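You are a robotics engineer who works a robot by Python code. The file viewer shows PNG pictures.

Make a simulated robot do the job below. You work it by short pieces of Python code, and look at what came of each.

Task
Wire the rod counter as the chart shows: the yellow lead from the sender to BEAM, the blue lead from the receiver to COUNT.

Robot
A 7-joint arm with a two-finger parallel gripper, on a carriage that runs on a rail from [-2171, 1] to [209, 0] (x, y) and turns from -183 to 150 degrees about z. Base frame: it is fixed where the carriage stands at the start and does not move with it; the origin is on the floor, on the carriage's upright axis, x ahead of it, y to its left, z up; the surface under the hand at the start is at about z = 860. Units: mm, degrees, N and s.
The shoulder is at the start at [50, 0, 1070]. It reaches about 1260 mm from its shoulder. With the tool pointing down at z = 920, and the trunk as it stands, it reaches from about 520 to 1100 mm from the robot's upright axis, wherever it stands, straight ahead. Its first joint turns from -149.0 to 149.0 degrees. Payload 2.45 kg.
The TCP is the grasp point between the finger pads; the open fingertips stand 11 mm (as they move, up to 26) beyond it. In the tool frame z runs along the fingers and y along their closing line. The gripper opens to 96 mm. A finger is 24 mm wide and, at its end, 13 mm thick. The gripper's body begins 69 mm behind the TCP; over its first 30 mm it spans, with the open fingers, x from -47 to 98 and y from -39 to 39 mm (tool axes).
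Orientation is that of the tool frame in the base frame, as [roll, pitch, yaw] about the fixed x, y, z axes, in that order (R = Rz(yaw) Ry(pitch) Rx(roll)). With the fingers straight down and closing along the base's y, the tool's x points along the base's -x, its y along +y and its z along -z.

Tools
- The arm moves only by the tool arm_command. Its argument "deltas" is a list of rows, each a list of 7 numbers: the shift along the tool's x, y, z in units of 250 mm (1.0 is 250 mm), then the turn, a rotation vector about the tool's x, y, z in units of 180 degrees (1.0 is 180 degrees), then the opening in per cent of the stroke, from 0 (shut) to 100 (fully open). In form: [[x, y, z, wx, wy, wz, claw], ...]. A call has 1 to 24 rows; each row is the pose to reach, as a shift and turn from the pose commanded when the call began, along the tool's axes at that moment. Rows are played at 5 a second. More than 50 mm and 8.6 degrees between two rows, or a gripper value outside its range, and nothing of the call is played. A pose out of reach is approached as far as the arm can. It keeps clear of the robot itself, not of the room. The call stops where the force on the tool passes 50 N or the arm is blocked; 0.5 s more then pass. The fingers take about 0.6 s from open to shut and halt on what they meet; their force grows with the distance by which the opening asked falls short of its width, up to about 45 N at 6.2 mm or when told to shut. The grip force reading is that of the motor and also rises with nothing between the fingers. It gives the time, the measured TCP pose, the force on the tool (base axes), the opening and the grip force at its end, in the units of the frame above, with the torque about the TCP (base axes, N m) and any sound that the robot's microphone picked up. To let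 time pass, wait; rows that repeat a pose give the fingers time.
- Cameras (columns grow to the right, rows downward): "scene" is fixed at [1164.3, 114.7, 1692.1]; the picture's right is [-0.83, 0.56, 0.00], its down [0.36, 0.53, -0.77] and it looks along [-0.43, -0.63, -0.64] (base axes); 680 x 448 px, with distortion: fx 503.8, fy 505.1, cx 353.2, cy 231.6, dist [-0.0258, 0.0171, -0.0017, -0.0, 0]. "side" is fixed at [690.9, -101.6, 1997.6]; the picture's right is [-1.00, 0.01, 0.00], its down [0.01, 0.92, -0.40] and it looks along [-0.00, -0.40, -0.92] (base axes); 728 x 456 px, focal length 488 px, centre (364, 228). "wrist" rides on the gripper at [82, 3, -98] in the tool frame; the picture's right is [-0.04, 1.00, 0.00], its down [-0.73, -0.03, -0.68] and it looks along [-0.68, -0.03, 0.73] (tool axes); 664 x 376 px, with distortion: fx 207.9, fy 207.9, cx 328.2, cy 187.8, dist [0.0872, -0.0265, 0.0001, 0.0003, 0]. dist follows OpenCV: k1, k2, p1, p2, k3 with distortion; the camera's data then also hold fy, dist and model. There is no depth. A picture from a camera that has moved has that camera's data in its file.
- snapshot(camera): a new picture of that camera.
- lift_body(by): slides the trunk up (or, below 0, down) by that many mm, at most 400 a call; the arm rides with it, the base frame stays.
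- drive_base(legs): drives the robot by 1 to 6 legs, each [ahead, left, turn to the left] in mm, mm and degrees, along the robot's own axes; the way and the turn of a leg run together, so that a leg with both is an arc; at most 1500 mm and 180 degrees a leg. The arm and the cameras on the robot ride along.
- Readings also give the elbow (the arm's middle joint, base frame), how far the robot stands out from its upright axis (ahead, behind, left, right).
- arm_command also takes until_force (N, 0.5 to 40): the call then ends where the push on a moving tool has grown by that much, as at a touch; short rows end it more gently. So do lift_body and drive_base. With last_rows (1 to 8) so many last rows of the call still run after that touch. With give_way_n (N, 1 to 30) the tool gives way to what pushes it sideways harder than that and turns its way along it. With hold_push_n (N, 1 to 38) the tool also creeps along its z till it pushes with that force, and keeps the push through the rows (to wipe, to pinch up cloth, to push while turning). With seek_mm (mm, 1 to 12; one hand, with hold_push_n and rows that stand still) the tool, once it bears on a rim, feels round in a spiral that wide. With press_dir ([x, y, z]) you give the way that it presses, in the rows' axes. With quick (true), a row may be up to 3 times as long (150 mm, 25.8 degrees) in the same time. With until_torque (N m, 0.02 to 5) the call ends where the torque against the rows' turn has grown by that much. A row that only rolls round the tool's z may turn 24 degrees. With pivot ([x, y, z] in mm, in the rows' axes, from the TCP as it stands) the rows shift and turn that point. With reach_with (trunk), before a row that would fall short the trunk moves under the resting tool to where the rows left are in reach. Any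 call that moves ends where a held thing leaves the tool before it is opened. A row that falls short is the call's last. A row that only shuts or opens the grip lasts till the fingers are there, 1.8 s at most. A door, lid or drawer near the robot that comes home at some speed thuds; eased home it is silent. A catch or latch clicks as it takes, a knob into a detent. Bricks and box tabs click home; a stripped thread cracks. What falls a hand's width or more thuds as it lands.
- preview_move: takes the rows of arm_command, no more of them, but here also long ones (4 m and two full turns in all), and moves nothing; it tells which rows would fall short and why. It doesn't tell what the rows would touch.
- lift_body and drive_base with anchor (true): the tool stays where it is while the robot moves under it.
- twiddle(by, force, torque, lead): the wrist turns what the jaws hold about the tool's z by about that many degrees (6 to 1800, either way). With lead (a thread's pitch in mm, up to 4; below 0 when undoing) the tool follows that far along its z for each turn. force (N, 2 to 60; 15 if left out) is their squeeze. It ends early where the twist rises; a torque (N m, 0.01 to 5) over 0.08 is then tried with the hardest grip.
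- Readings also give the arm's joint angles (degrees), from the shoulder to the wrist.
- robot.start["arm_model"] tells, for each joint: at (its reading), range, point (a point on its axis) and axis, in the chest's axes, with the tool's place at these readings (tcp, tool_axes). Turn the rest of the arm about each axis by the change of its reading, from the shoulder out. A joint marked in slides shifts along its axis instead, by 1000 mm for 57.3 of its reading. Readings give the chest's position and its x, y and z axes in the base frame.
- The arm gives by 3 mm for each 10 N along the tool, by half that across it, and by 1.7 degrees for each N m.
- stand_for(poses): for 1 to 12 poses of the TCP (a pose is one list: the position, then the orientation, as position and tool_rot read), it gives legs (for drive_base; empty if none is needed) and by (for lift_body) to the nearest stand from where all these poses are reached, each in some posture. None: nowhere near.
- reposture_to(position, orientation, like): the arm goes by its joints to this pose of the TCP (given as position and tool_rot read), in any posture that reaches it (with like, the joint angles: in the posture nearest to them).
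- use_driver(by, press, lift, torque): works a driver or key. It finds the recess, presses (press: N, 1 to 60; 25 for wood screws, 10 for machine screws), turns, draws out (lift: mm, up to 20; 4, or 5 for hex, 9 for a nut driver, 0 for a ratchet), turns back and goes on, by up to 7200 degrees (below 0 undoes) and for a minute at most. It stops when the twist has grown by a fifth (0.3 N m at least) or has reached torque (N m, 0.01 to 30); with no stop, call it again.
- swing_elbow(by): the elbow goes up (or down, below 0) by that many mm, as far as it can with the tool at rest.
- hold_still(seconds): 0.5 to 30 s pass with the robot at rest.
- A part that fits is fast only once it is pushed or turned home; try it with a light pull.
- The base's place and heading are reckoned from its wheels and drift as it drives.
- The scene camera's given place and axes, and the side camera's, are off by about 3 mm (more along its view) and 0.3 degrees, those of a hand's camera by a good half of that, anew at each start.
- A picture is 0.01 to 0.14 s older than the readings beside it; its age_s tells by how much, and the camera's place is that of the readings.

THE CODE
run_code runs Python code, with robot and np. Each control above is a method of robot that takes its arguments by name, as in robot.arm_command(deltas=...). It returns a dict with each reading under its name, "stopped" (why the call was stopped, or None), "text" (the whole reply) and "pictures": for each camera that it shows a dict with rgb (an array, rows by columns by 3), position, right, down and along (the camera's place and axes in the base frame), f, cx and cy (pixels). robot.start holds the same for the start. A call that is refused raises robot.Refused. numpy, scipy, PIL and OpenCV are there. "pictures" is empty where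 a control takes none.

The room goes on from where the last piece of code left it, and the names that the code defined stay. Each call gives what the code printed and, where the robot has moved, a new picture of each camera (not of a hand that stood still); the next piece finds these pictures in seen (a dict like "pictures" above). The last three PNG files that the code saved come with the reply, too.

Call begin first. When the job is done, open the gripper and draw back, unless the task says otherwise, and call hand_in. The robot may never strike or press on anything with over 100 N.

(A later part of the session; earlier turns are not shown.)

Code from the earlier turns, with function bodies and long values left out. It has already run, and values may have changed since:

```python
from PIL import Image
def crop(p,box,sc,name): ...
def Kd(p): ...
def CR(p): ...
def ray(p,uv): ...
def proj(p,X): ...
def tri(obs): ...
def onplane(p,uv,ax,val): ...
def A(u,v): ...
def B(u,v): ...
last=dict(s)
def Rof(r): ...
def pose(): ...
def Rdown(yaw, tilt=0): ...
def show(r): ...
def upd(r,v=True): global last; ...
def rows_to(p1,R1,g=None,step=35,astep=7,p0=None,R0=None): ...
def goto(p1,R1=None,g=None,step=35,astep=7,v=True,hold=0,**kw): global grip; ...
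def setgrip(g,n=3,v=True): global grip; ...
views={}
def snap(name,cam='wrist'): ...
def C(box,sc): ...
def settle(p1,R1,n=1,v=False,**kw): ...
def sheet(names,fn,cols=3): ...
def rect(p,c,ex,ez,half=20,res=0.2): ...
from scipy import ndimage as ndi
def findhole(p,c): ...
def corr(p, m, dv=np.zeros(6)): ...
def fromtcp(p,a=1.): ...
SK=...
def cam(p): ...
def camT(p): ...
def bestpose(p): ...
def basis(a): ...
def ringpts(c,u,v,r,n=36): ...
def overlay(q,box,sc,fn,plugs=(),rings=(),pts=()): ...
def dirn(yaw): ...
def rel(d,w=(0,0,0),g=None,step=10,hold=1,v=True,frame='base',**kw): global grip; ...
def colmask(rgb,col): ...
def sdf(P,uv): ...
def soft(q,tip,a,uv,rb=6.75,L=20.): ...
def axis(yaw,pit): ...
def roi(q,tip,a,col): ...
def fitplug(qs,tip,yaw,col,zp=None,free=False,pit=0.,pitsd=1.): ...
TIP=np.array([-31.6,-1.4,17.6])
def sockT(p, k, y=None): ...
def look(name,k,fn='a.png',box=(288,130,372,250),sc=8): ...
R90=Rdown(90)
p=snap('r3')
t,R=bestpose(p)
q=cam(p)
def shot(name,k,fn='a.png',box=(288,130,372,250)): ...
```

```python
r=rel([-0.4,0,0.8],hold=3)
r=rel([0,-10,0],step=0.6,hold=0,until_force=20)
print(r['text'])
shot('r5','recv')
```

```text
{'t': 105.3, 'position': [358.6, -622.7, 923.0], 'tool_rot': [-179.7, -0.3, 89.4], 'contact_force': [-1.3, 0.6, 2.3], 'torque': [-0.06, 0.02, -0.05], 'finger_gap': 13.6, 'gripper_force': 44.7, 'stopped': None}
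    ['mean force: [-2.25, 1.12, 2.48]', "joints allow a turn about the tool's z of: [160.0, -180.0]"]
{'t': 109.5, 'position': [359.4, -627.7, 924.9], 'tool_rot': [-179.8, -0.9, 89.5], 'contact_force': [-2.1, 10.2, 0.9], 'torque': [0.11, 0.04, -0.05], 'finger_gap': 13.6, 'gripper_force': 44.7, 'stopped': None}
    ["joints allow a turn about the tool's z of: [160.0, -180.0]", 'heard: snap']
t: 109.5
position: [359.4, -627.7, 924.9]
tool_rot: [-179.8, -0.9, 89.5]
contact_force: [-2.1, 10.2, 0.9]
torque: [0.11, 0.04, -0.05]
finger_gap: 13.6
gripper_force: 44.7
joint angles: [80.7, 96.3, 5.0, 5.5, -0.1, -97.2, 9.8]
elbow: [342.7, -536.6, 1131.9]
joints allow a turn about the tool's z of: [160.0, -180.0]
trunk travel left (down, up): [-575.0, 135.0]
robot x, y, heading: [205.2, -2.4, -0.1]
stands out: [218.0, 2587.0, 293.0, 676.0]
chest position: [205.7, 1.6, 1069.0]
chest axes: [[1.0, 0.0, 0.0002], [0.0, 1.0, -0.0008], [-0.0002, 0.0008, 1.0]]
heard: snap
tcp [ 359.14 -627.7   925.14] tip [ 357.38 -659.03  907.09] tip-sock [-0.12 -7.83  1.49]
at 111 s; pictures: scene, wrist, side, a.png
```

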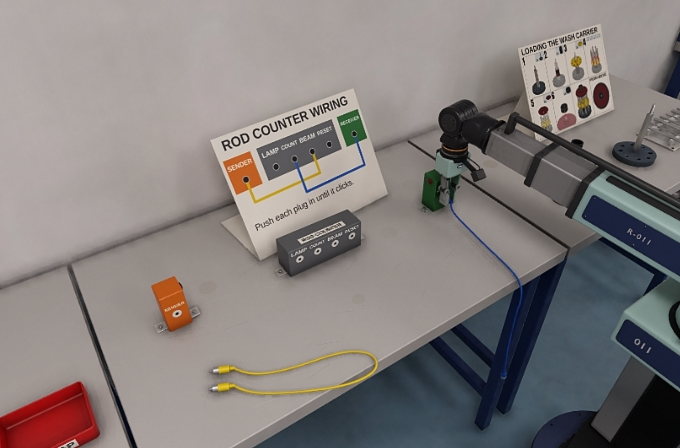

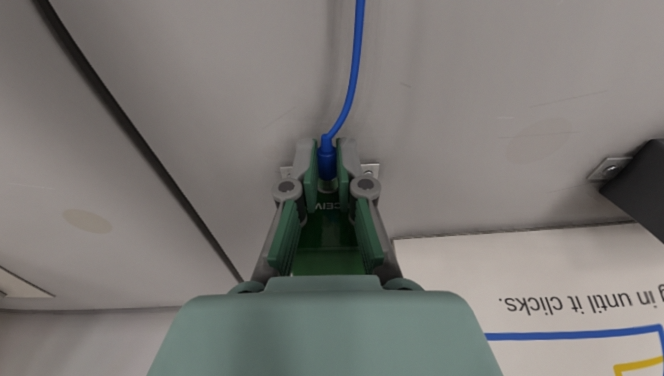

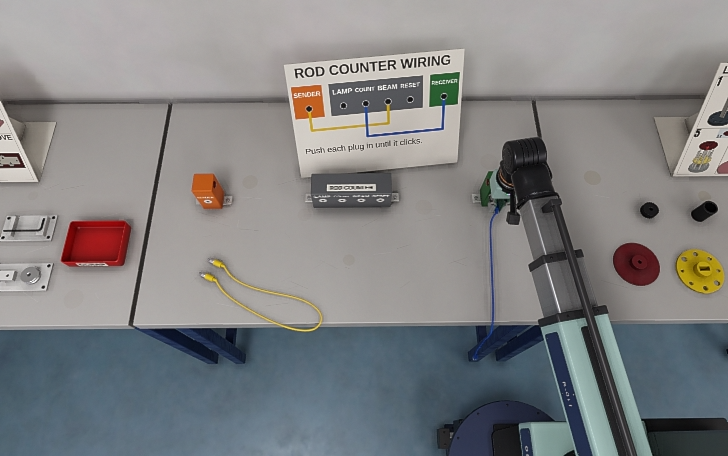

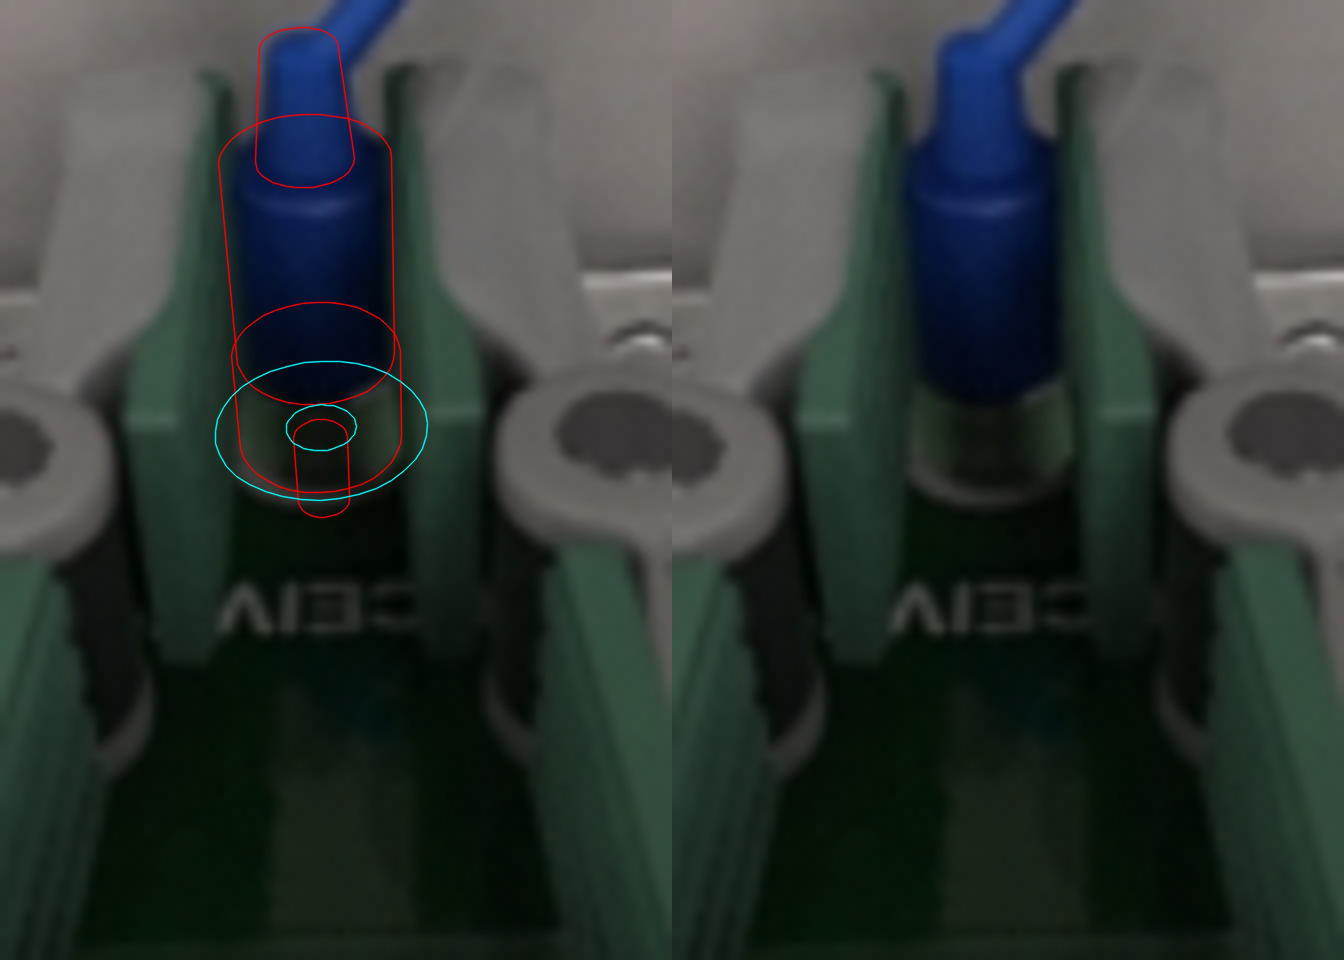

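```python
for i in range(6):
    r=rel([0,1.2,0],hold=3,v=False);print(r['position'],r.get('mean force'),r.get('heard'))
    if r['mean force'][1]<-2.5: break
F=r['mean force'][1]
r=rel([0,F*0.35,0],hold=3)
```

```text
[359.4, -627.7, 924.8] [-1.38, 8.14, 2.3] None
[359.4, -627.7, 924.8] [-1.62, 6.06, 2.15] None
[359.4, -627.6, 924.7] [-1.01, 3.55, 2.64] None
[359.4, -627.6, 924.7] [-2.29, 1.71, -0.37] None
[359.4, -627.5, 924.6] [-2.36, -1.95, 2.35] None
[359.4, -627.5, 924.5] [-1.83, -4.59, 0.16] None
{'t': 121.8, 'position': [359.4, -627.5, 924.6], 'tool_rot': [-179.9, -0.3, 89.5], 'contact_force': [-1.4, -1.7, 0.2], 'torque': [-0.05, 0.05, -0.04], 'finger_gap': 13.6, 'gripper_force': 44.9, 'stopped': None}
    ['mean force: [-2.22, -2.3, 0.13]', "joints allow a turn about the tool's z of: [160.0, -180.0]"]
at 122 s; pictures: scene, wrist, side
```

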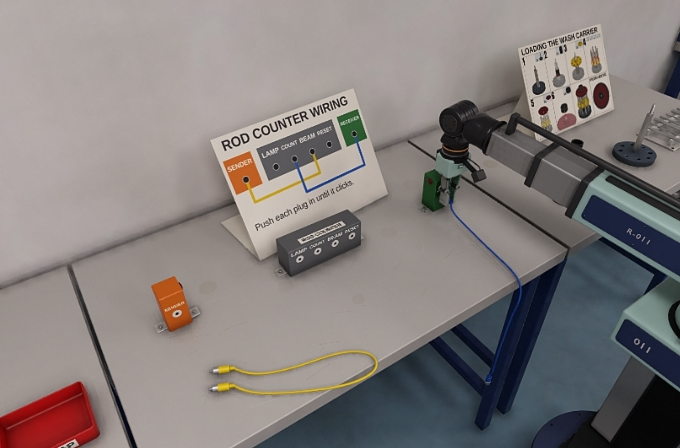

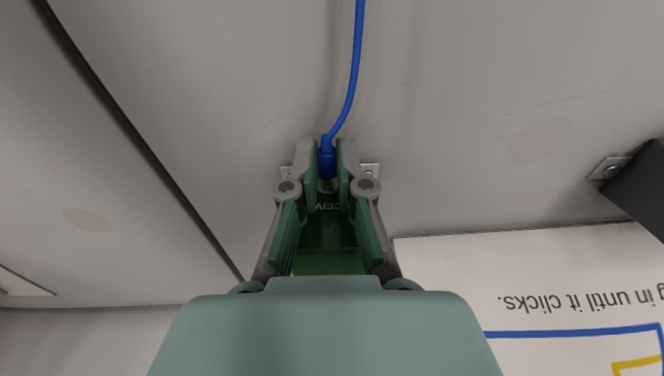

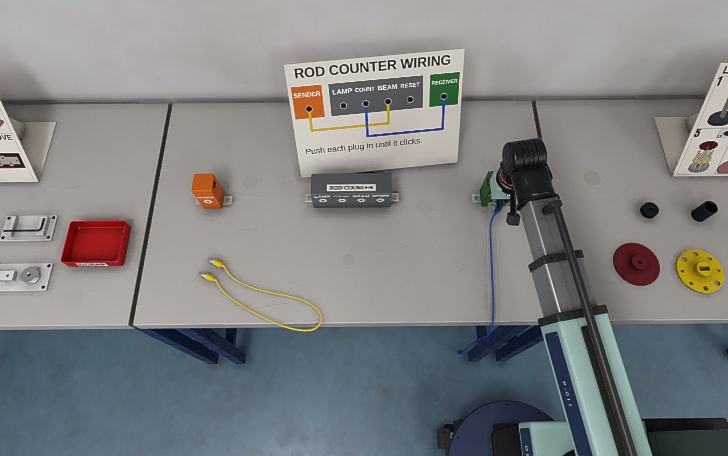

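```python
rel([0,-0.8,0],hold=1,v=False)
setgrip(40,4)
rel([0,5,45],step=10)
settle([357,-590,965],Rdown(90),n=0,g=100)
upd(robot.hold_still(seconds=0.5))
p=snap('r6');crop(p,(248,60,408,230),6,'a.png')
goto([450,-560,1000],Rdown(90),v=False)
goto([600,-560,1000],Rdown(90),v=False)
tiles=[]
for i in range(4):
    a=robot.snapshot(camera='scene')['pictures']['scene'];b=robot.snapshot(camera='side')['pictures']['side']
    tiles.append(np.vstack([a['rgb'][250:420,440:570],b['rgb'][290:400,420:550]]))
im=Image.fromarray(np.hstack(tiles));im.resize((im.width*3,im.height*3),Image.BICUBIC).save('b.png')
```

```text
{'t': 123.7, 'position': [358.8, -626.1, 922.2], 'tool_rot': [-179.9, -0.4, 89.5], 'contact_force': [-0.4, -0.2, -0.1], 'torque': [0.02, -0.02, 0.02], 'finger_gap': 38.0, 'gripper_force': 0.0, 'stopped': None}
    ['mean force: [-0.27, -0.32, 0.21]', "joints allow a turn about the tool's z of: [160.0, -180.0]"]
{'t': 125.2, 'position': [357.6, -621.2, 968.4], 'tool_rot': [-179.9, -0.4, 89.5], 'contact_force': [-0.2, -0.2, 0.8], 'torque': [-0.01, 0.02, 0.02], 'finger_gap': 38.0, 'gripper_force': 0.2, 'stopped': None}
    ["joints allow a turn about the tool's z of: [160.0, -180.0]"]
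{'t': 126.6, 'position': [357.9, -590.9, 964.4], 'tool_rot': [179.9, 0.2, 90.3], 'contact_force': [-0.7, -0.7, -1.1], 'torque': [-0.02, 0.0, -0.02], 'finger_gap': 95.7, 'gripper_force': 0.0, 'stopped': None}
    ['mean force: [-0.07, -0.39, -0.09]']
at 129 s; pictures: scene, wrist, side, a.png, b.png
```

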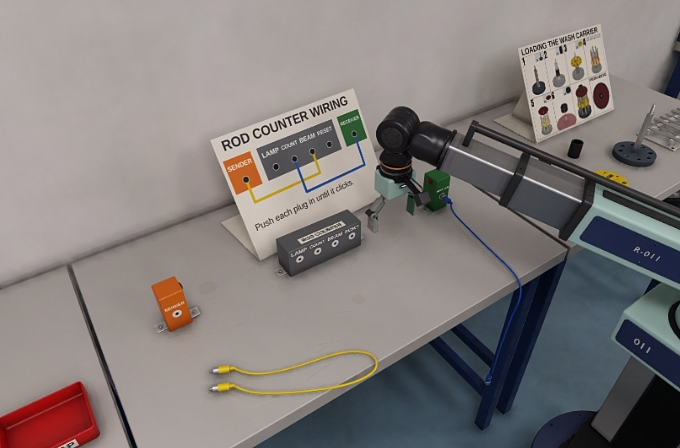

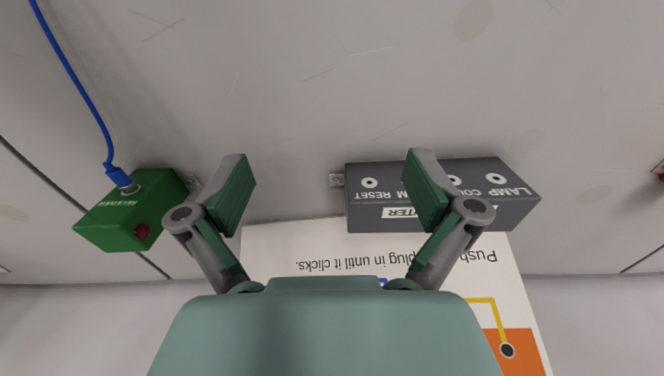

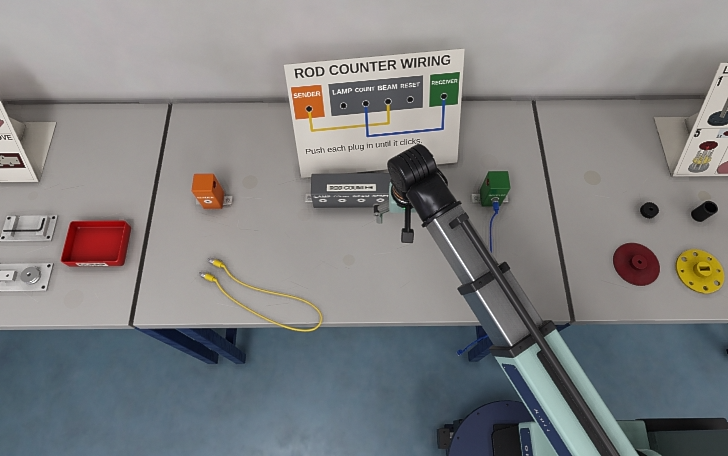

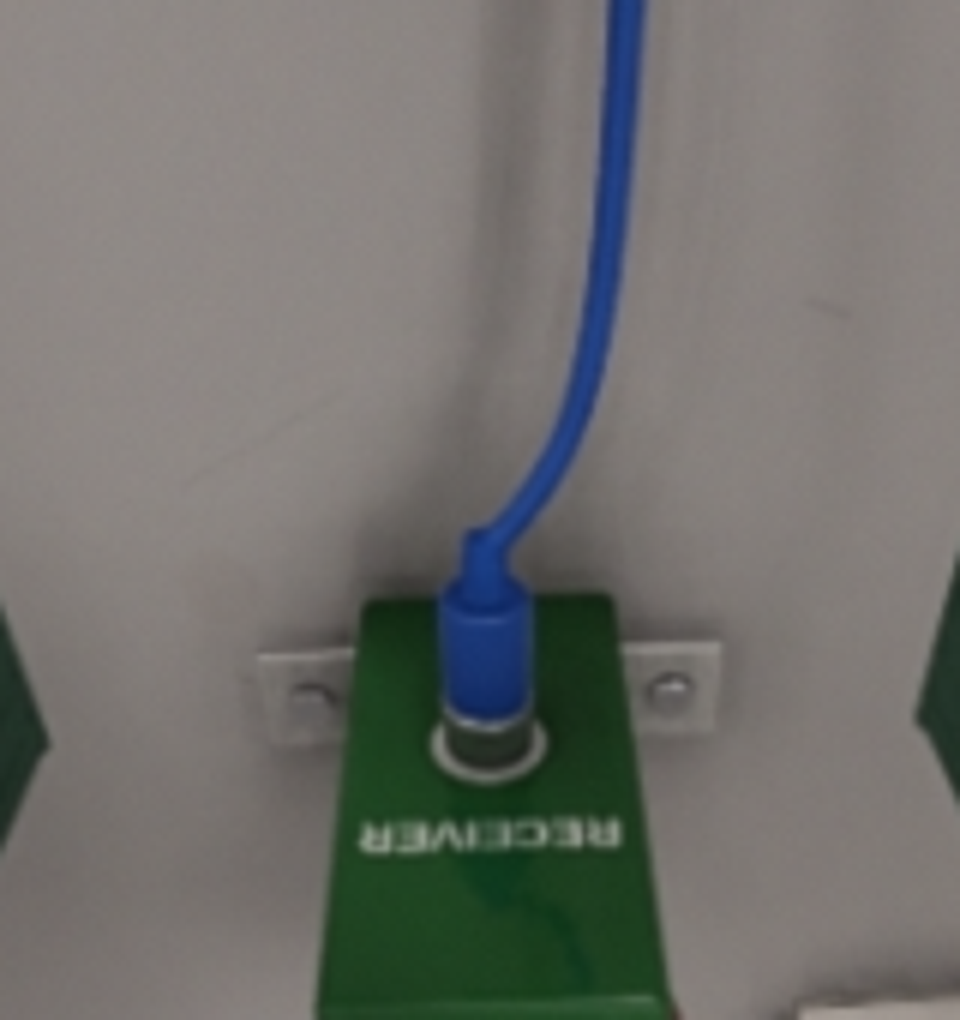

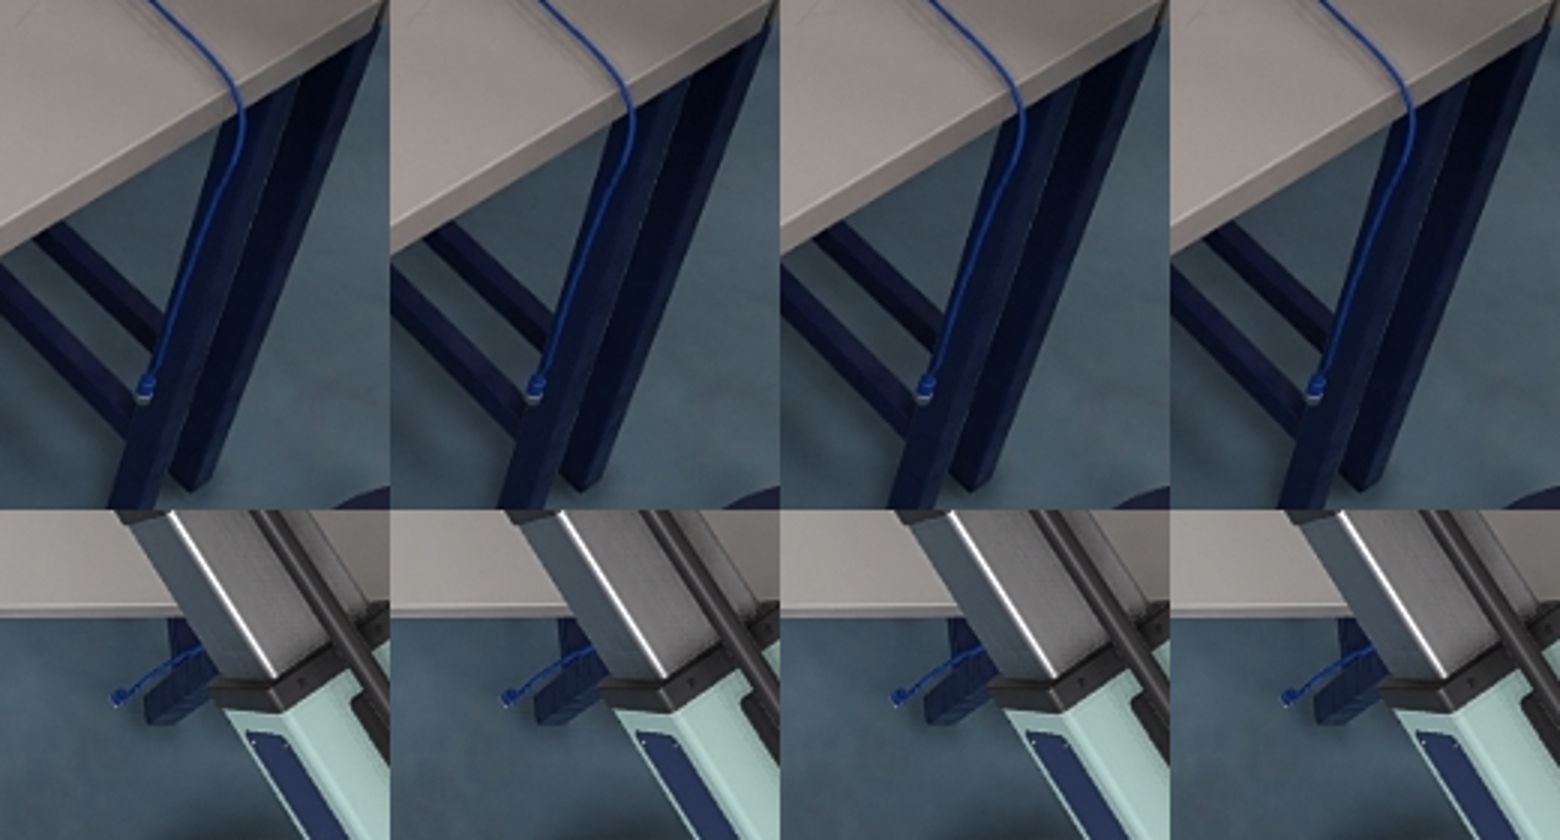

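```python
settle([470,-520,950],Rdown(70),n=0,g=45)
upd(robot.hold_still(seconds=0.5),False);p1=snap('c1')
settle([372,-520,950],Rdown(90),n=0)
upd(robot.hold_still(seconds=0.5));p2=snap('c2');print(last['joint angles'])
def centerline(p,col='b'):
    m=colmask(p['rgb'],col)>0.8;V,U=np.nonzero(m);return np.c_[U,V].astype(float)
q1,q2=cam(p1),cam(p2)
m1=ndi.gaussian_filter(colmask(p1['rgb'],'b'),1.5)
m2=colmask(p2['rgb'],'b')
for v in range(5,200,20):
    row=m2[v,280:400];
    if row.max()<0.8: continue
    w=row*(row>0.5);u=280+(w*np.arange(120)).sum()/w.sum()
    zs=np.arange(858,915,0.5);X=np.array([onplane(q2,(u,v),2,z) for z in zs]);uv=proj(q1,X)
    sc=ndi.map_coordinates(m1,[uv[:,1],uv[:,0]],order=1);print(v,round(u,1),X[sc.argmax()],round(sc.max(),2),'dia px',round(w.sum(),1))
sheet(['c1','c2'],'a.png',2)
```

```text
{'t': 133.3, 'position': [371.9, -518.7, 951.1], 'tool_rot': [-179.8, -0.2, 90.0], 'contact_force': [-0.3, -0.6, -0.1], 'torque': [-0.03, -0.02, -0.03], 'finger_gap': 43.7, 'gripper_force': 0.0, 'stopped': None}
    ['mean force: [-0.22, 0.0, -0.41]']
[77.4, 100.4, 2.2, 2.6, -0.1, -100.6, 12.6]
5 339.0 [ 381.05 -448.12  879.  ] 0.96 dia px 6.8
25 338.2 [ 380.54 -457.14  879.5 ] 0.95 dia px 6.5
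45 337.9 [ 380.26 -466.98  881.  ] 0.94 dia px 6.3
65 337.4 [ 379.8  -477.86  882.5 ] 0.93 dia px 5.7
85 336.6 [ 379.13 -490.14  883.5 ] 0.92 dia px 5.5
105 336.4 [ 378.73 -503.67  885.5 ] 0.9 dia px 5.3
125 335.9 [ 378.15 -518.71  888.  ] 0.88 dia px 4.8
145 335.2 [ 377.23 -536.07  890.  ] 0.86 dia px 4.4
165 334.9 [ 376.94 -581.12  858.  ] 0.29 dia px 4.2
185 333.7 [ 374.91 -570.77  903.5 ] 0.3 dia px 3.6
at 133 s; pictures: scene, wrist, side, a.png
```

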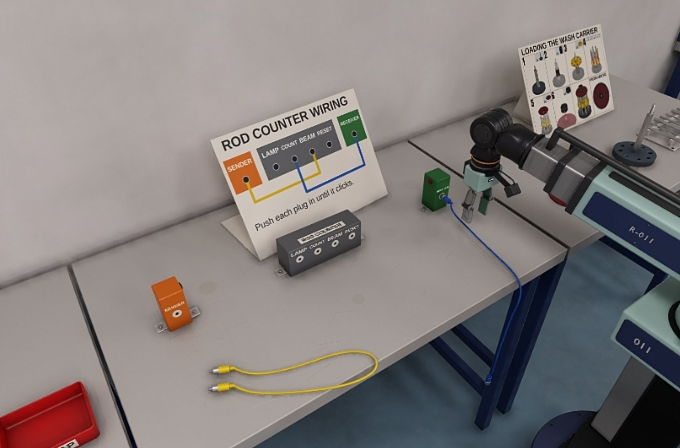

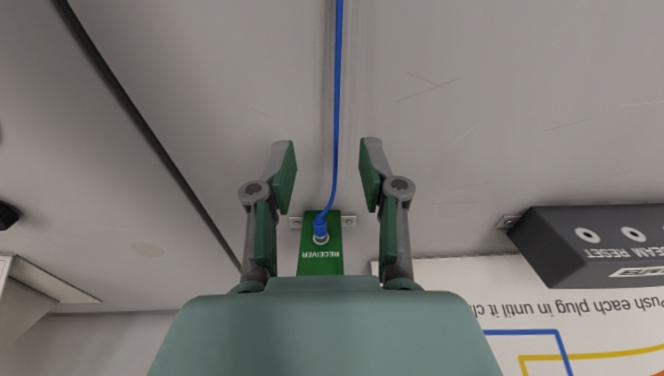

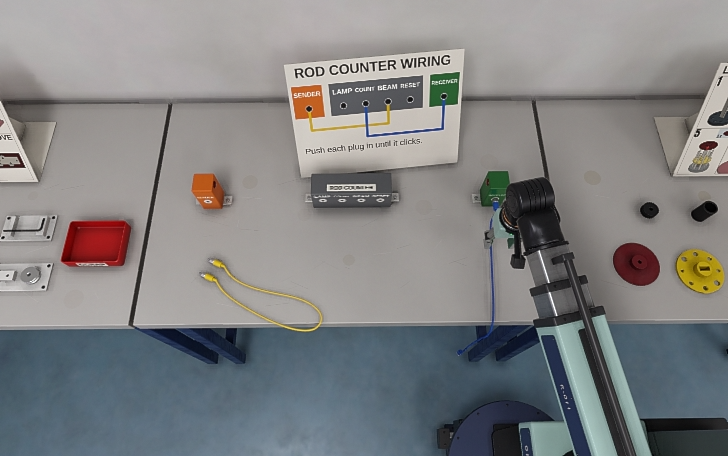

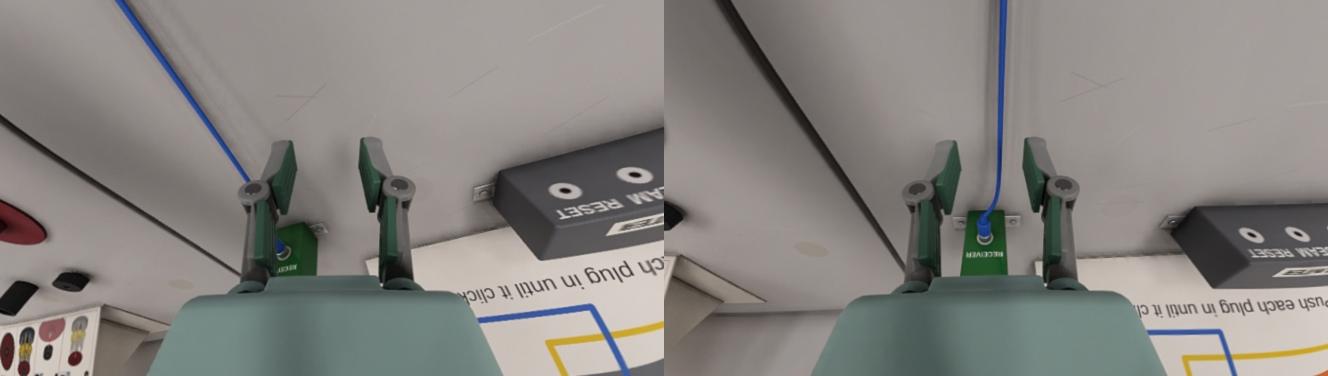

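```python
settle([380,-495,925],Rdown(90),n=0)
r=goto([380,-495,892],Rdown(90),step=6,until_force=5)
setgrip(12,3)
r=goto([380,-495,880],Rdown(90),step=1,until_force=4)
r=rel([0,0,1.8],hold=1)
zs=last['position'][2];print(zs)
p=snap('c3');crop(p,(248,60,408,230),5,'a.png')
r=goto([480,-545,887.8],Rdown(60),step=5,astep=3,until_force=4)
```

```text
{'t': 136.1, 'position': [380.7, -493.0, 891.6], 'tool_rot': [179.8, 0.2, 90.0], 'contact_force': [0.3, 0.2, -0.2], 'torque': [0.0, -0.02, 0.01], 'finger_gap': 43.7, 'gripper_force': 0.0, 'stopped': None}
    ["joints allow a turn about the tool's z of: [150.0, -180.0]"]
{'t': 137.0, 'position': [380.7, -493.1, 891.6], 'tool_rot': [179.8, 0.2, 90.0], 'contact_force': [1.0, 0.6, 0.1], 'torque': [0.0, -0.01, 0.03], 'finger_gap': 11.6, 'gripper_force': 0.0, 'stopped': None}
    ['mean force: [-0.09, 0.0, -0.13]', "joints allow a turn about the tool's z of: [150.0, -180.0]"]
{'t': 139.4, 'position': [380.9, -495.7, 885.2], 'tool_rot': [-180.0, -0.1, 90.0], 'contact_force': [0.8, 0.1, 0.8], 'torque': [0.01, 0.0, -0.01], 'finger_gap': 11.6, 'gripper_force': 0.1, 'stopped': "stopped in row 9: the force on the tool changed by as much as was asked; the commanded pose now lies on the row's line, as far along as the tool got"}
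    ["joints allow a turn about the tool's z of: [150.0, -180.0]", "stopped in row 9: the force on the tool changed by as much as was asked; the commanded pose now lies on the row's line, as far along as the tool got"]
{'t': 140.1, 'position': [379.7, -495.7, 887.8], 'tool_rot': [-180.0, -0.1, 90.0], 'contact_force': [0.4, -0.4, 0.3], 'torque': [0.0, -0.01, -0.05], 'finger_gap': 11.6, 'gripper_force': 0.0, 'stopped': None}
    ["joints allow a turn about the tool's z of: [150.0, -180.0]"]
887.8
{'t': 145.0, 'position': [465.1, -537.9, 888.2], 'tool_rot': [-179.9, 0.2, 63.2], 'contact_force': [-0.8, -0.4, 0.0], 'torque': [0.04, -0.01, -0.02], 'finger_gap': 11.6, 'gripper_force': 0.5, 'stopped': "stopped in row 22: the force on the tool changed by as much as was asked; the commanded pose now lies on the row's line, as far along as the tool got"}
    ["joints allow a turn about the tool's z of: [120.0, -220.0]", "stopped in row 22: the force on the tool changed by as much as was asked; the commanded pose now lies on the row's line, as far along as the tool got"]
at 145 s; pictures: scene, wrist, side, a.png
```

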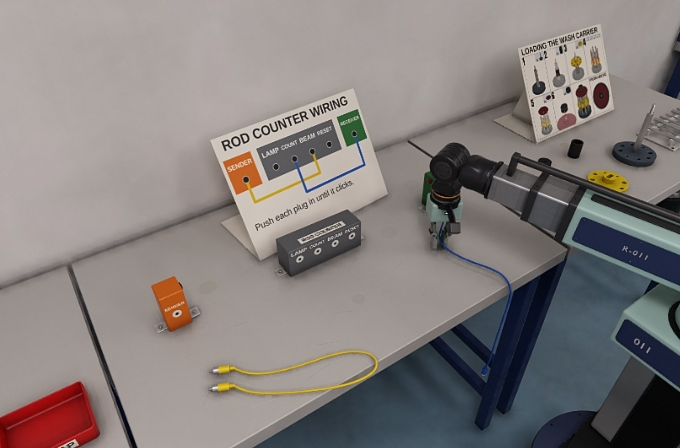

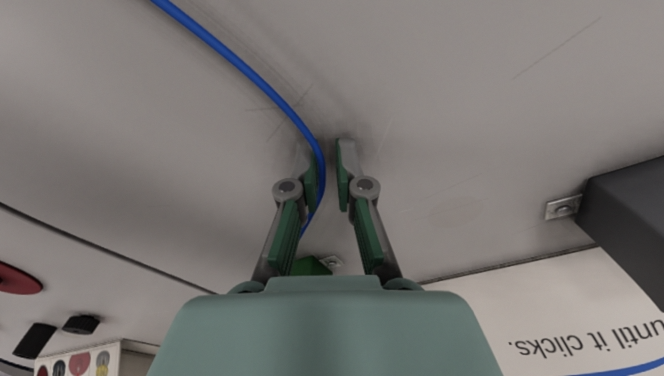

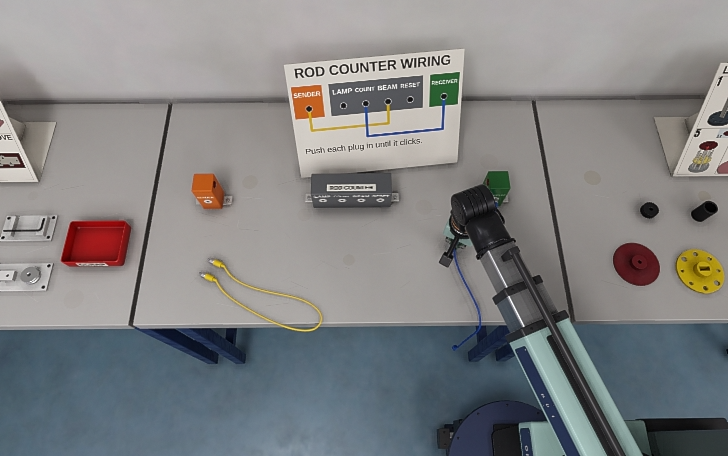

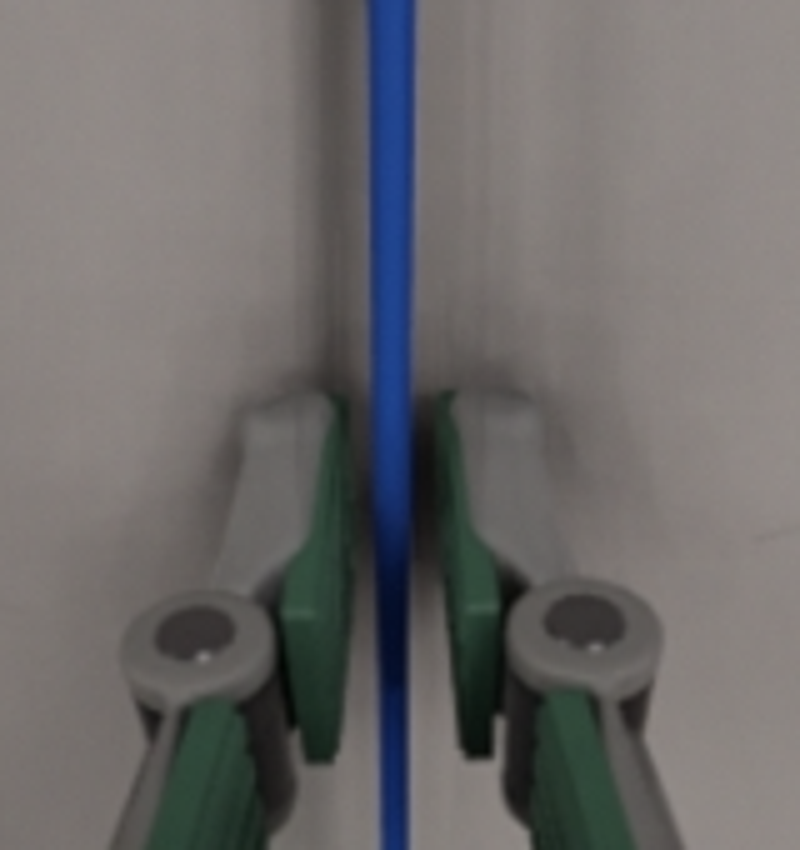

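```python
r=goto([420,-505,888.5],Rdown(75),step=4,astep=3,until_force=5)
setgrip(45,3)
r=goto([420,-505,960],Rdown(75),step=12)
r=goto([700,-500,1000],Rdown(120))
upd(robot.hold_still(seconds=4),False)
a=robot.snapshot(camera='scene')['pictures']['scene'];b=robot.snapshot(camera='side')['pictures']['side']
crop(a,(400,240,620,448),5,'a.png');crop(b,(400,280,600,400),6,'b.png')
views['hs']=a;views['hd']=b
```

```text
{'t': 148.7, 'position': [419.0, -504.9, 888.4], 'tool_rot': [180.0, 0.1, 74.3], 'contact_force': [0.2, 0.1, 0.5], 'torque': [0.01, -0.01, 0.02], 'finger_gap': 11.6, 'gripper_force': 0.0, 'stopped': None}
    ["joints allow a turn about the tool's z of: [130.0, -200.0]"]
{'t': 150.5, 'position': [418.9, -504.8, 888.4], 'tool_rot': [180.0, 0.1, 74.3], 'contact_force': [0.1, 0.3, 0.4], 'torque': [-0.01, -0.05, -0.02], 'finger_gap': 43.4, 'gripper_force': 0.1, 'stopped': None}
    ['mean force: [0.15, -0.01, -0.01]', "joints allow a turn about the tool's z of: [130.0, -200.0]"]
{'t': 152.9, 'position': [421.4, -503.5, 959.2], 'tool_rot': [179.8, -0.2, 75.1], 'contact_force': [0.2, -0.7, -0.2], 'torque': [0.02, -0.01, -0.04], 'finger_gap': 43.4, 'gripper_force': 0.0, 'stopped': None}
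    ["joints allow a turn about the tool's z of: [140.0, -200.0]"]
{'t': 155.7, 'position': [699.8, -501.4, 999.1], 'tool_rot': [-179.7, 0.0, 119.9], 'contact_force': [-0.4, -0.4, 0.5], 'torque': [0.03, -0.01, 0.03], 'finger_gap': 43.4, 'gripper_force': 0.0, 'stopped': None}
    ["joints allow a turn about the tool's z of: [160.0, -180.0]"]
at 162 s; pictures: scene, wrist, side, a.png, b.png
```

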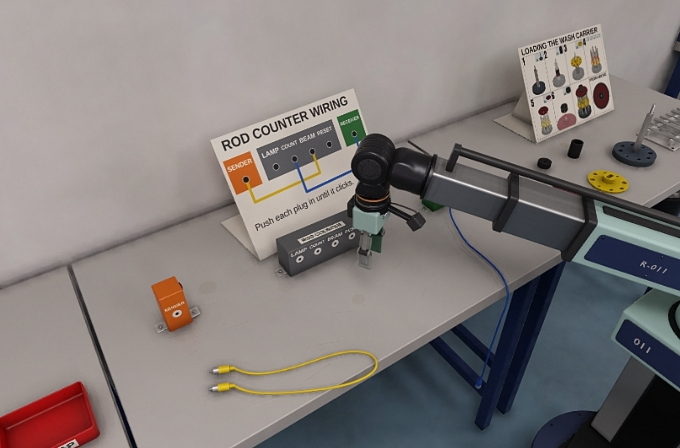

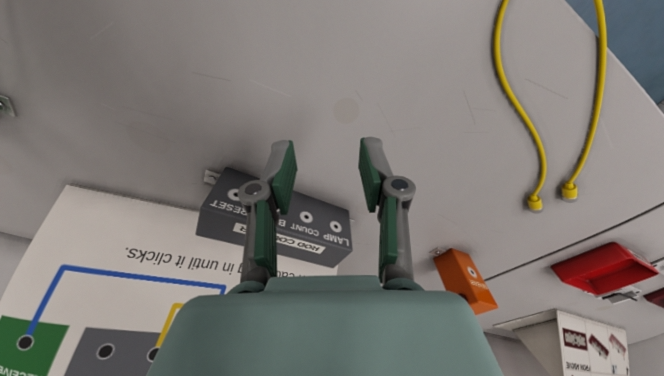

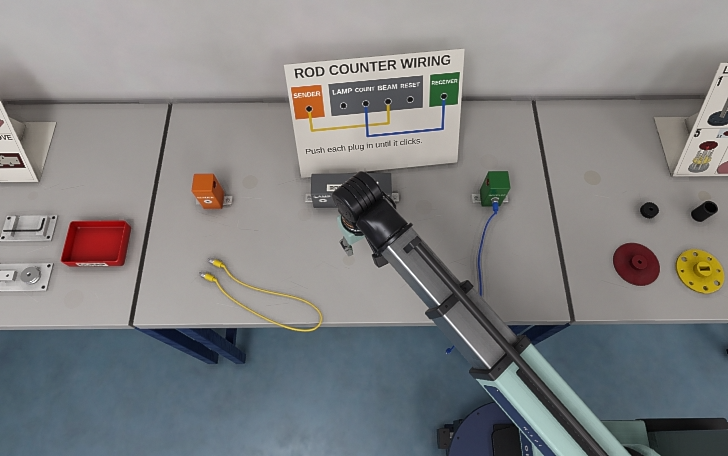

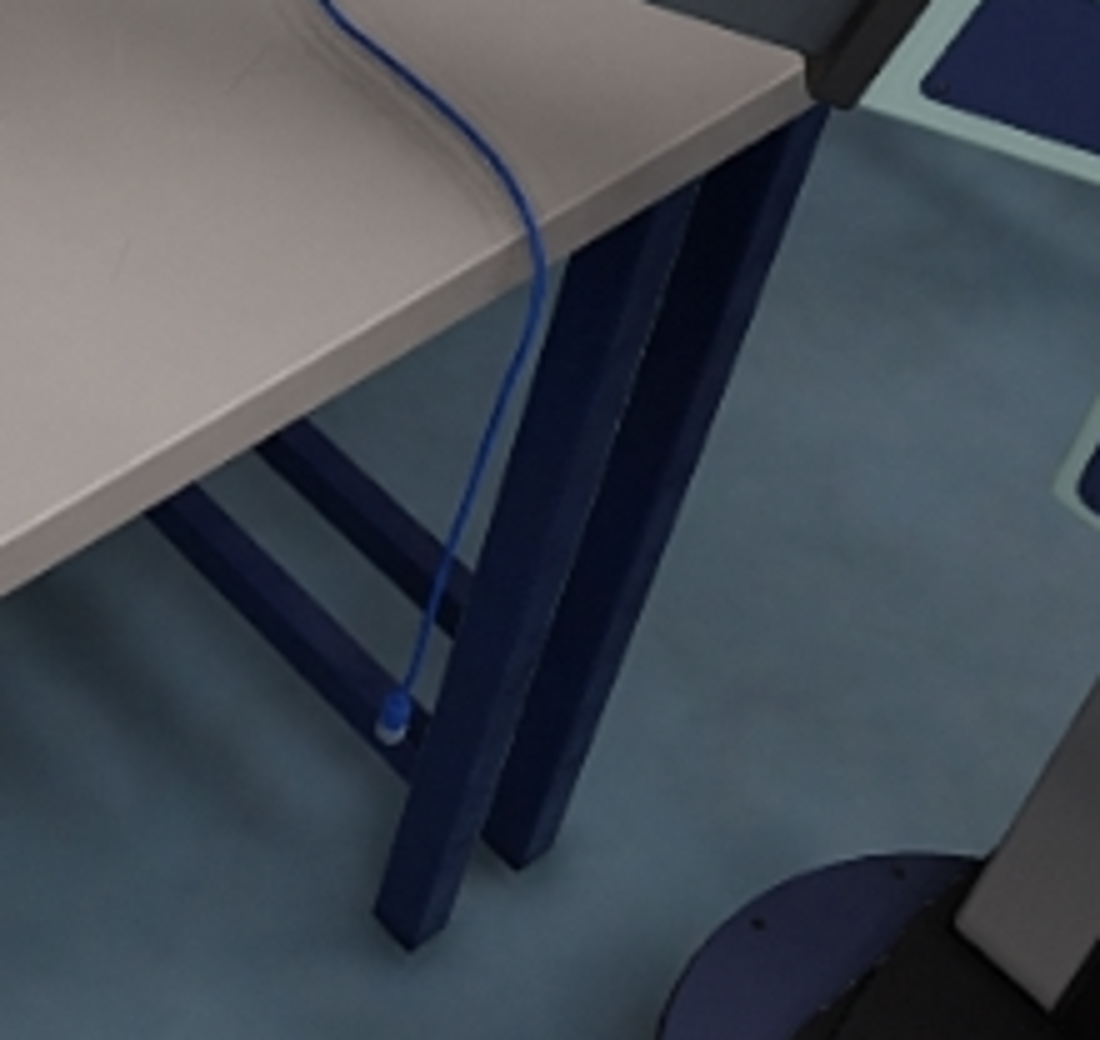

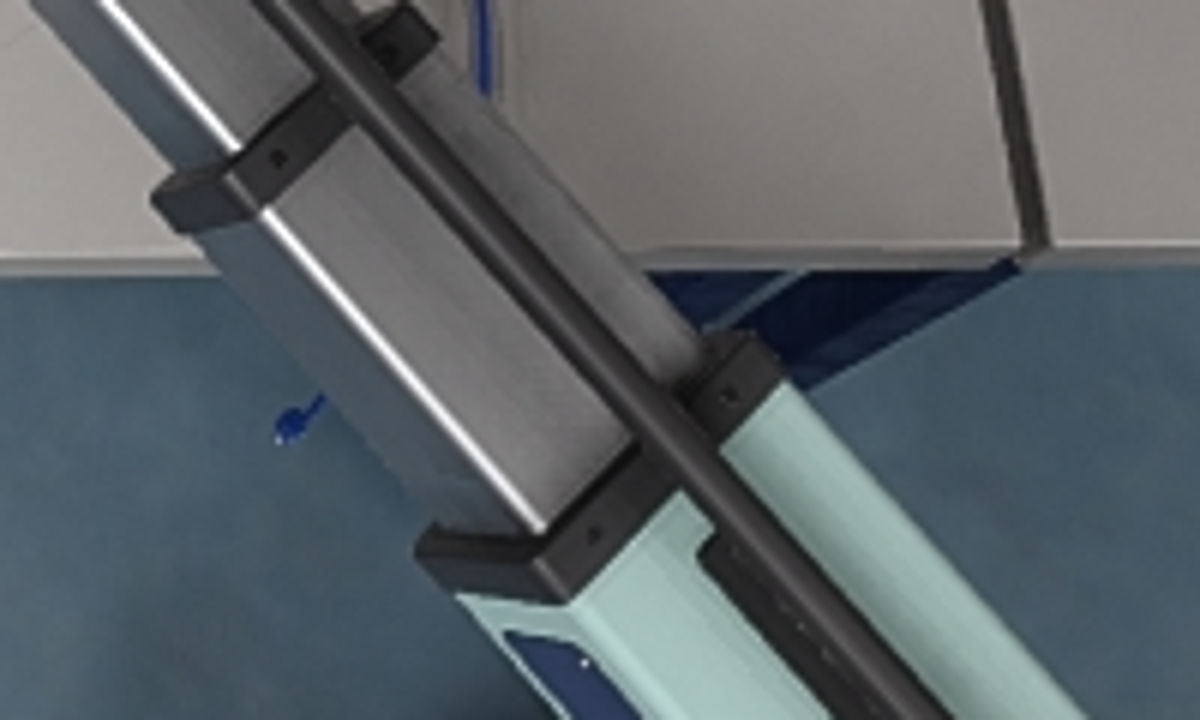

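```python
ca=C((400,240),5);cb=C((400,280),6)
HP,e=tri([(views['hs'],ca(394,715)),(views['hd'],cb(291,424))]);print('plug',HP,e)
for uv in [(373,912),(412,950),(448,925)]: print('leg foot',onplane(views['hs'],ca(*uv),2,0))
for uv in [(0,550),(527,228),(800,57)]: print('edge',onplane(views['hs'],ca(*uv),2,853))
print(onplane(views['hs'],ca(0,597),1,-355))
for uv in [(150,512),(190,486),(410,780)]: print('brace',onplane(views['hs'],ca(*uv),0,310))
def ik(p,R,zs=1070):
    w=np.array(p)-216*R[:,2]-np.array([256,1.4,zs]);L=np.linalg.norm(w);b=w/L
    return dict(w=np.round(np.array(p)-216*R[:,2]),L=round(L),j2=round(90+np.degrees(np.arcsin(b[2]))),j6=round(np.degrees(np.arccos(b@R[:,2]))))
for zs in (1070,950,850):
  for yw in (205,215,225):
    for t in (-90,-75):
        R=Rdown(yw,t);print(zs,yw,t,ik(HP-19*R[:,2],R,zs),ik(HP-100*R[:,2],R,zs))
```

```text
plug [ 430.18 -350.02  475.27] [1.0823631147031487, 1.0823631147031278]
leg foot [ 272.62 -420.51    0.  ]
leg foot [ 270.38 -383.51   -0.  ]
leg foot [ 235.16 -382.6    -0.  ]
edge [ 734.85 -350.84  853.  ]
edge [ 422.73 -355.98  853.  ]
edge [ 222.6  -360.82  853.  ]
[ 728.41 -355.    811.47]
brace [ 310.   -658.94  235.83]
brace [ 310.   -626.47  299.45]
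brace [ 310.   -400.16  233.5 ]
1070 205 -90 {'w': array([ 643., -251.,  475.]), 'L': 753, 'j2': 38, 'j6': 109} {'w': array([ 717., -216.,  475.]), 'L': 783, 'j2': 41, 'j6': 115}
1070 205 -75 {'w': array([ 636., -254.,  536.]), 'L': 703, 'j2': 41, 'j6': 97} {'w': array([ 707., -221.,  557.]), 'L': 718, 'j2': 44, 'j6': 104}
1070 215 -90 {'w': array([ 623., -215.,  475.]), 'L': 731, 'j2': 36, 'j6': 104} {'w': array([ 689., -169.,  475.]), 'L': 755, 'j2': 38, 'j6': 110}
1070 215 -75 {'w': array([ 616., -220.,  536.]), 'L': 681, 'j2': 38, 'j6': 92} {'w': array([ 680., -175.,  557.]), 'L': 689, 'j2': 42, 'j6': 99}
1070 225 -90 {'w': array([ 596., -184.,  475.]), 'L': 710, 'j2': 33, 'j6': 99} {'w': array([ 654., -127.,  475.]), 'L': 727, 'j2': 35, 'j6': 105}
1070 225 -75 {'w': array([ 591., -190.,  536.]), 'L': 658, 'j2': 36, 'j6': 87} {'w': array([ 646., -134.,  557.]), 'L': 658, 'j2': 39, 'j6': 94}
950 205 -90 {'w': array([ 643., -251.,  475.]), 'L': 662, 'j2': 44, 'j6': 112} {'w': array([ 717., -216.,  475.]), 'L': 696, 'j2': 47, 'j6': 118}
950 205 -75 {'w': array([ 636., -254.,  536.]), 'L': 617, 'j2': 48, 'j6': 101} {'w': array([ 707., -221.,  557.]), 'L': 638, 'j2': 52, 'j6': 108}
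950 215 -90 {'w': array([ 623., -215.,  475.]), 'L': 638, 'j2': 42, 'j6': 106} {'w': array([ 689., -169.,  475.]), 'L': 665, 'j2': 44, 'j6': 113}
950 215 -75 {'w': array([ 616., -220.,  536.]), 'L': 592, 'j2': 46, 'j6': 95} {'w': array([ 680., -175.,  557.]), 'L': 605, 'j2': 49, 'j6': 103}
950 225 -90 {'w': array([ 596., -184.,  475.]), 'L': 613, 'j2': 39, 'j6': 100} {'w': array([ 654., -127.,  475.]), 'L': 632, 'j2': 41, 'j6': 108}
950 225 -75 {'w': array([ 591., -190.,  536.]), 'L': 565, 'j2': 43, 'j6': 89} {'w': array([ 646., -134.,  557.]), 'L': 570, 'j2': 46, 'j6': 97}
850 205 -90 {'w': array([ 643., -251.,  475.]), 'L': 595, 'j2': 51, 'j6': 114} {'w': array([ 717., -216.,  475.]), 'L': 632, 'j2': 54, 'j6': 121}
850 205 -75 {'w': array([ 636., -254.,  536.]), 'L': 555, 'j2': 56, 'j6': 105} {'w': array([ 707., -221.,  557.]), 'L': 582, 'j2': 60, 'j6': 113}
850 215 -90 {'w': array([ 623., -215.,  475.]), 'L': 567, 'j2': 49, 'j6': 108} {'w': array([ 689., -169.,  475.]), 'L': 597, 'j2': 51, 'j6': 115}
850 215 -75 {'w': array([ 616., -220.,  536.]), 'L': 526, 'j2': 53, 'j6': 99} {'w': array([ 680., -175.,  557.]), 'L': 545, 'j2': 57, 'j6': 107}
850 225 -90 {'w': array([ 596., -184.,  475.]), 'L': 539, 'j2': 46, 'j6': 102} {'w': array([ 654., -127.,  475.]), 'L': 561, 'j2': 48, 'j6': 110}
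850 225 -75 {'w': array([ 591., -190.,  536.]), 'L': 497, 'j2': 51, 'j6': 92} {'w': array([ 646., -134.,  557.]), 'L': 506, 'j2': 55, 'j6': 101}
at 162 s; pictures: none, as the robot has not moved
```

```python
def prev(p,R):
    r=robot.preview_move(deltas=rows_to(p,R,step=60,astep=12)[:24]);print(r['text'])
prev([760,-190,1000],Rdown(215))
r=goto([760,-190,1000],Rdown(215),g=65,step=25,astep=6)
prev([760,-190,720],Rdown(215))
r=goto([760,-190,720],Rdown(215),step=25)
print(r['joint angles'],r['stands out'])
```

```text
every row is in reach
{'t': 170.7, 'position': [760.4, -188.7, 1000.7], 'tool_rot': [179.8, 0.2, -144.7], 'contact_force': [1.3, -0.9, 0.3], 'torque': [0.04, -0.03, 0.03], 'finger_gap': 62.4, 'gripper_force': 0.1, 'stopped': None}
    ["joints allow a turn about the tool's z of: [220.0, -110.0]"]
every row is in reach
{'t': 174.3, 'position': [758.5, -190.5, 719.9], 'tool_rot': [179.9, -0.3, -145.3], 'contact_force': [1.3, 0.2, -0.6], 'torque': [-0.04, -0.02, 0.0], 'finger_gap': 62.4, 'gripper_force': 0.2, 'stopped': None}
    ["joints allow a turn about the tool's z of: [220.0, -110.0]"]
[20.7, 76.2, 2.6, 2.9, -0.1, -76.4, -55.4] [603.0, 2587.0, 292.0, 258.0]
at 175 s; pictures: scene, wrist, side
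```

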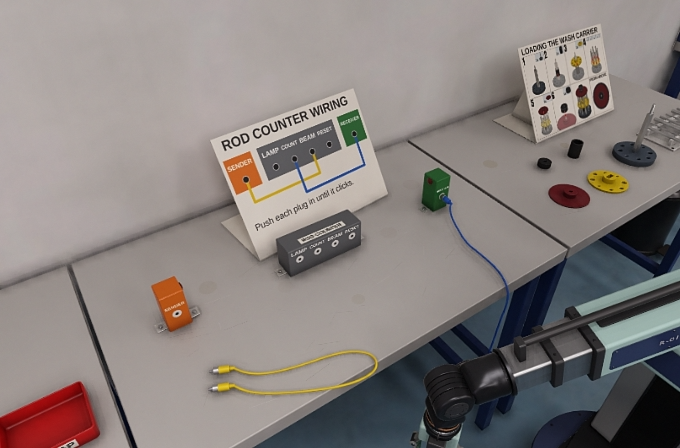

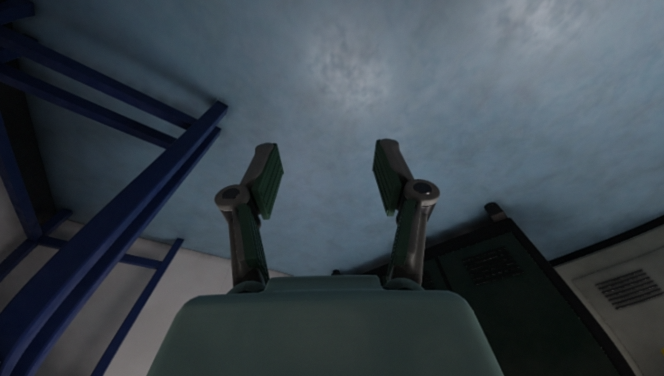

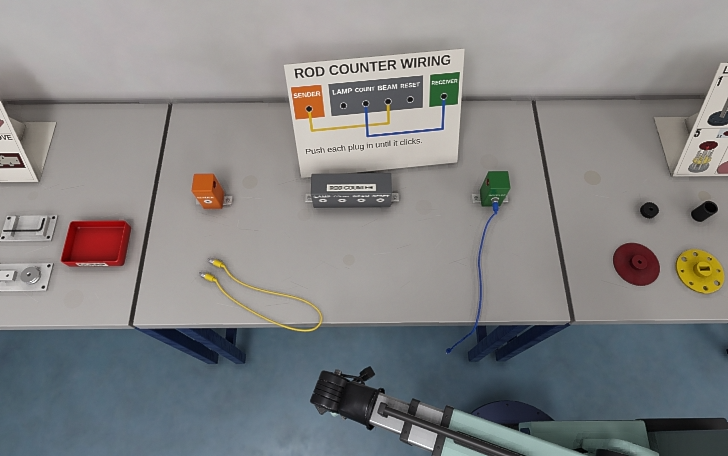

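```python
HP=np.array([430,-345,485.])
r=upd(robot.lift_body(by=-100))
Rg=Rdown(215,-78)
tgt=HP-125*Rg[:,2]
prev(tgt,Rg)
r=goto(tgt,Rg,step=20,astep=5,hold=2)
print(r['joint angles'],r['chest position'])
upd(robot.hold_still(seconds=1),False)
p=snap('h1')
def gam(p,g=0.6):
    q=dict(p);q['rgb']=(255*(p['rgb']/255.)**g).astype(np.uint8);return q
crop(gam(p),(228,0,428,200),5,'a.png')
```

```text
{'t': 181.5, 'position': [759.7, -190.7, 620.2], 'tool_rot': [180.0, -0.3, -145.3], 'contact_force': [0.2, -0.6, 0.3], 'torque': [0.0, 0.01, -0.01], 'finger_gap': 62.4, 'gripper_force': 0.1, 'stopped': None}
every row is in reach
{'t': 186.0, 'position': [530.2, -274.2, 509.8], 'tool_rot': [179.6, -77.8, -144.6], 'contact_force': [0.2, 0.5, 1.0], 'torque': [-0.03, 0.01, 0.02], 'finger_gap': 62.4, 'gripper_force': 0.0, 'stopped': None}
    ['mean force: [-0.34, -0.55, -0.82]', "joints allow a turn about the tool's z of: [210.0, -130.0]"]
[18.9, 48.8, 4.7, 5.0, -55.7, -106.9, -39.6] [206.2, 1.0, 970.5]
at 188 s; pictures: scene, wrist, side, a.png
```

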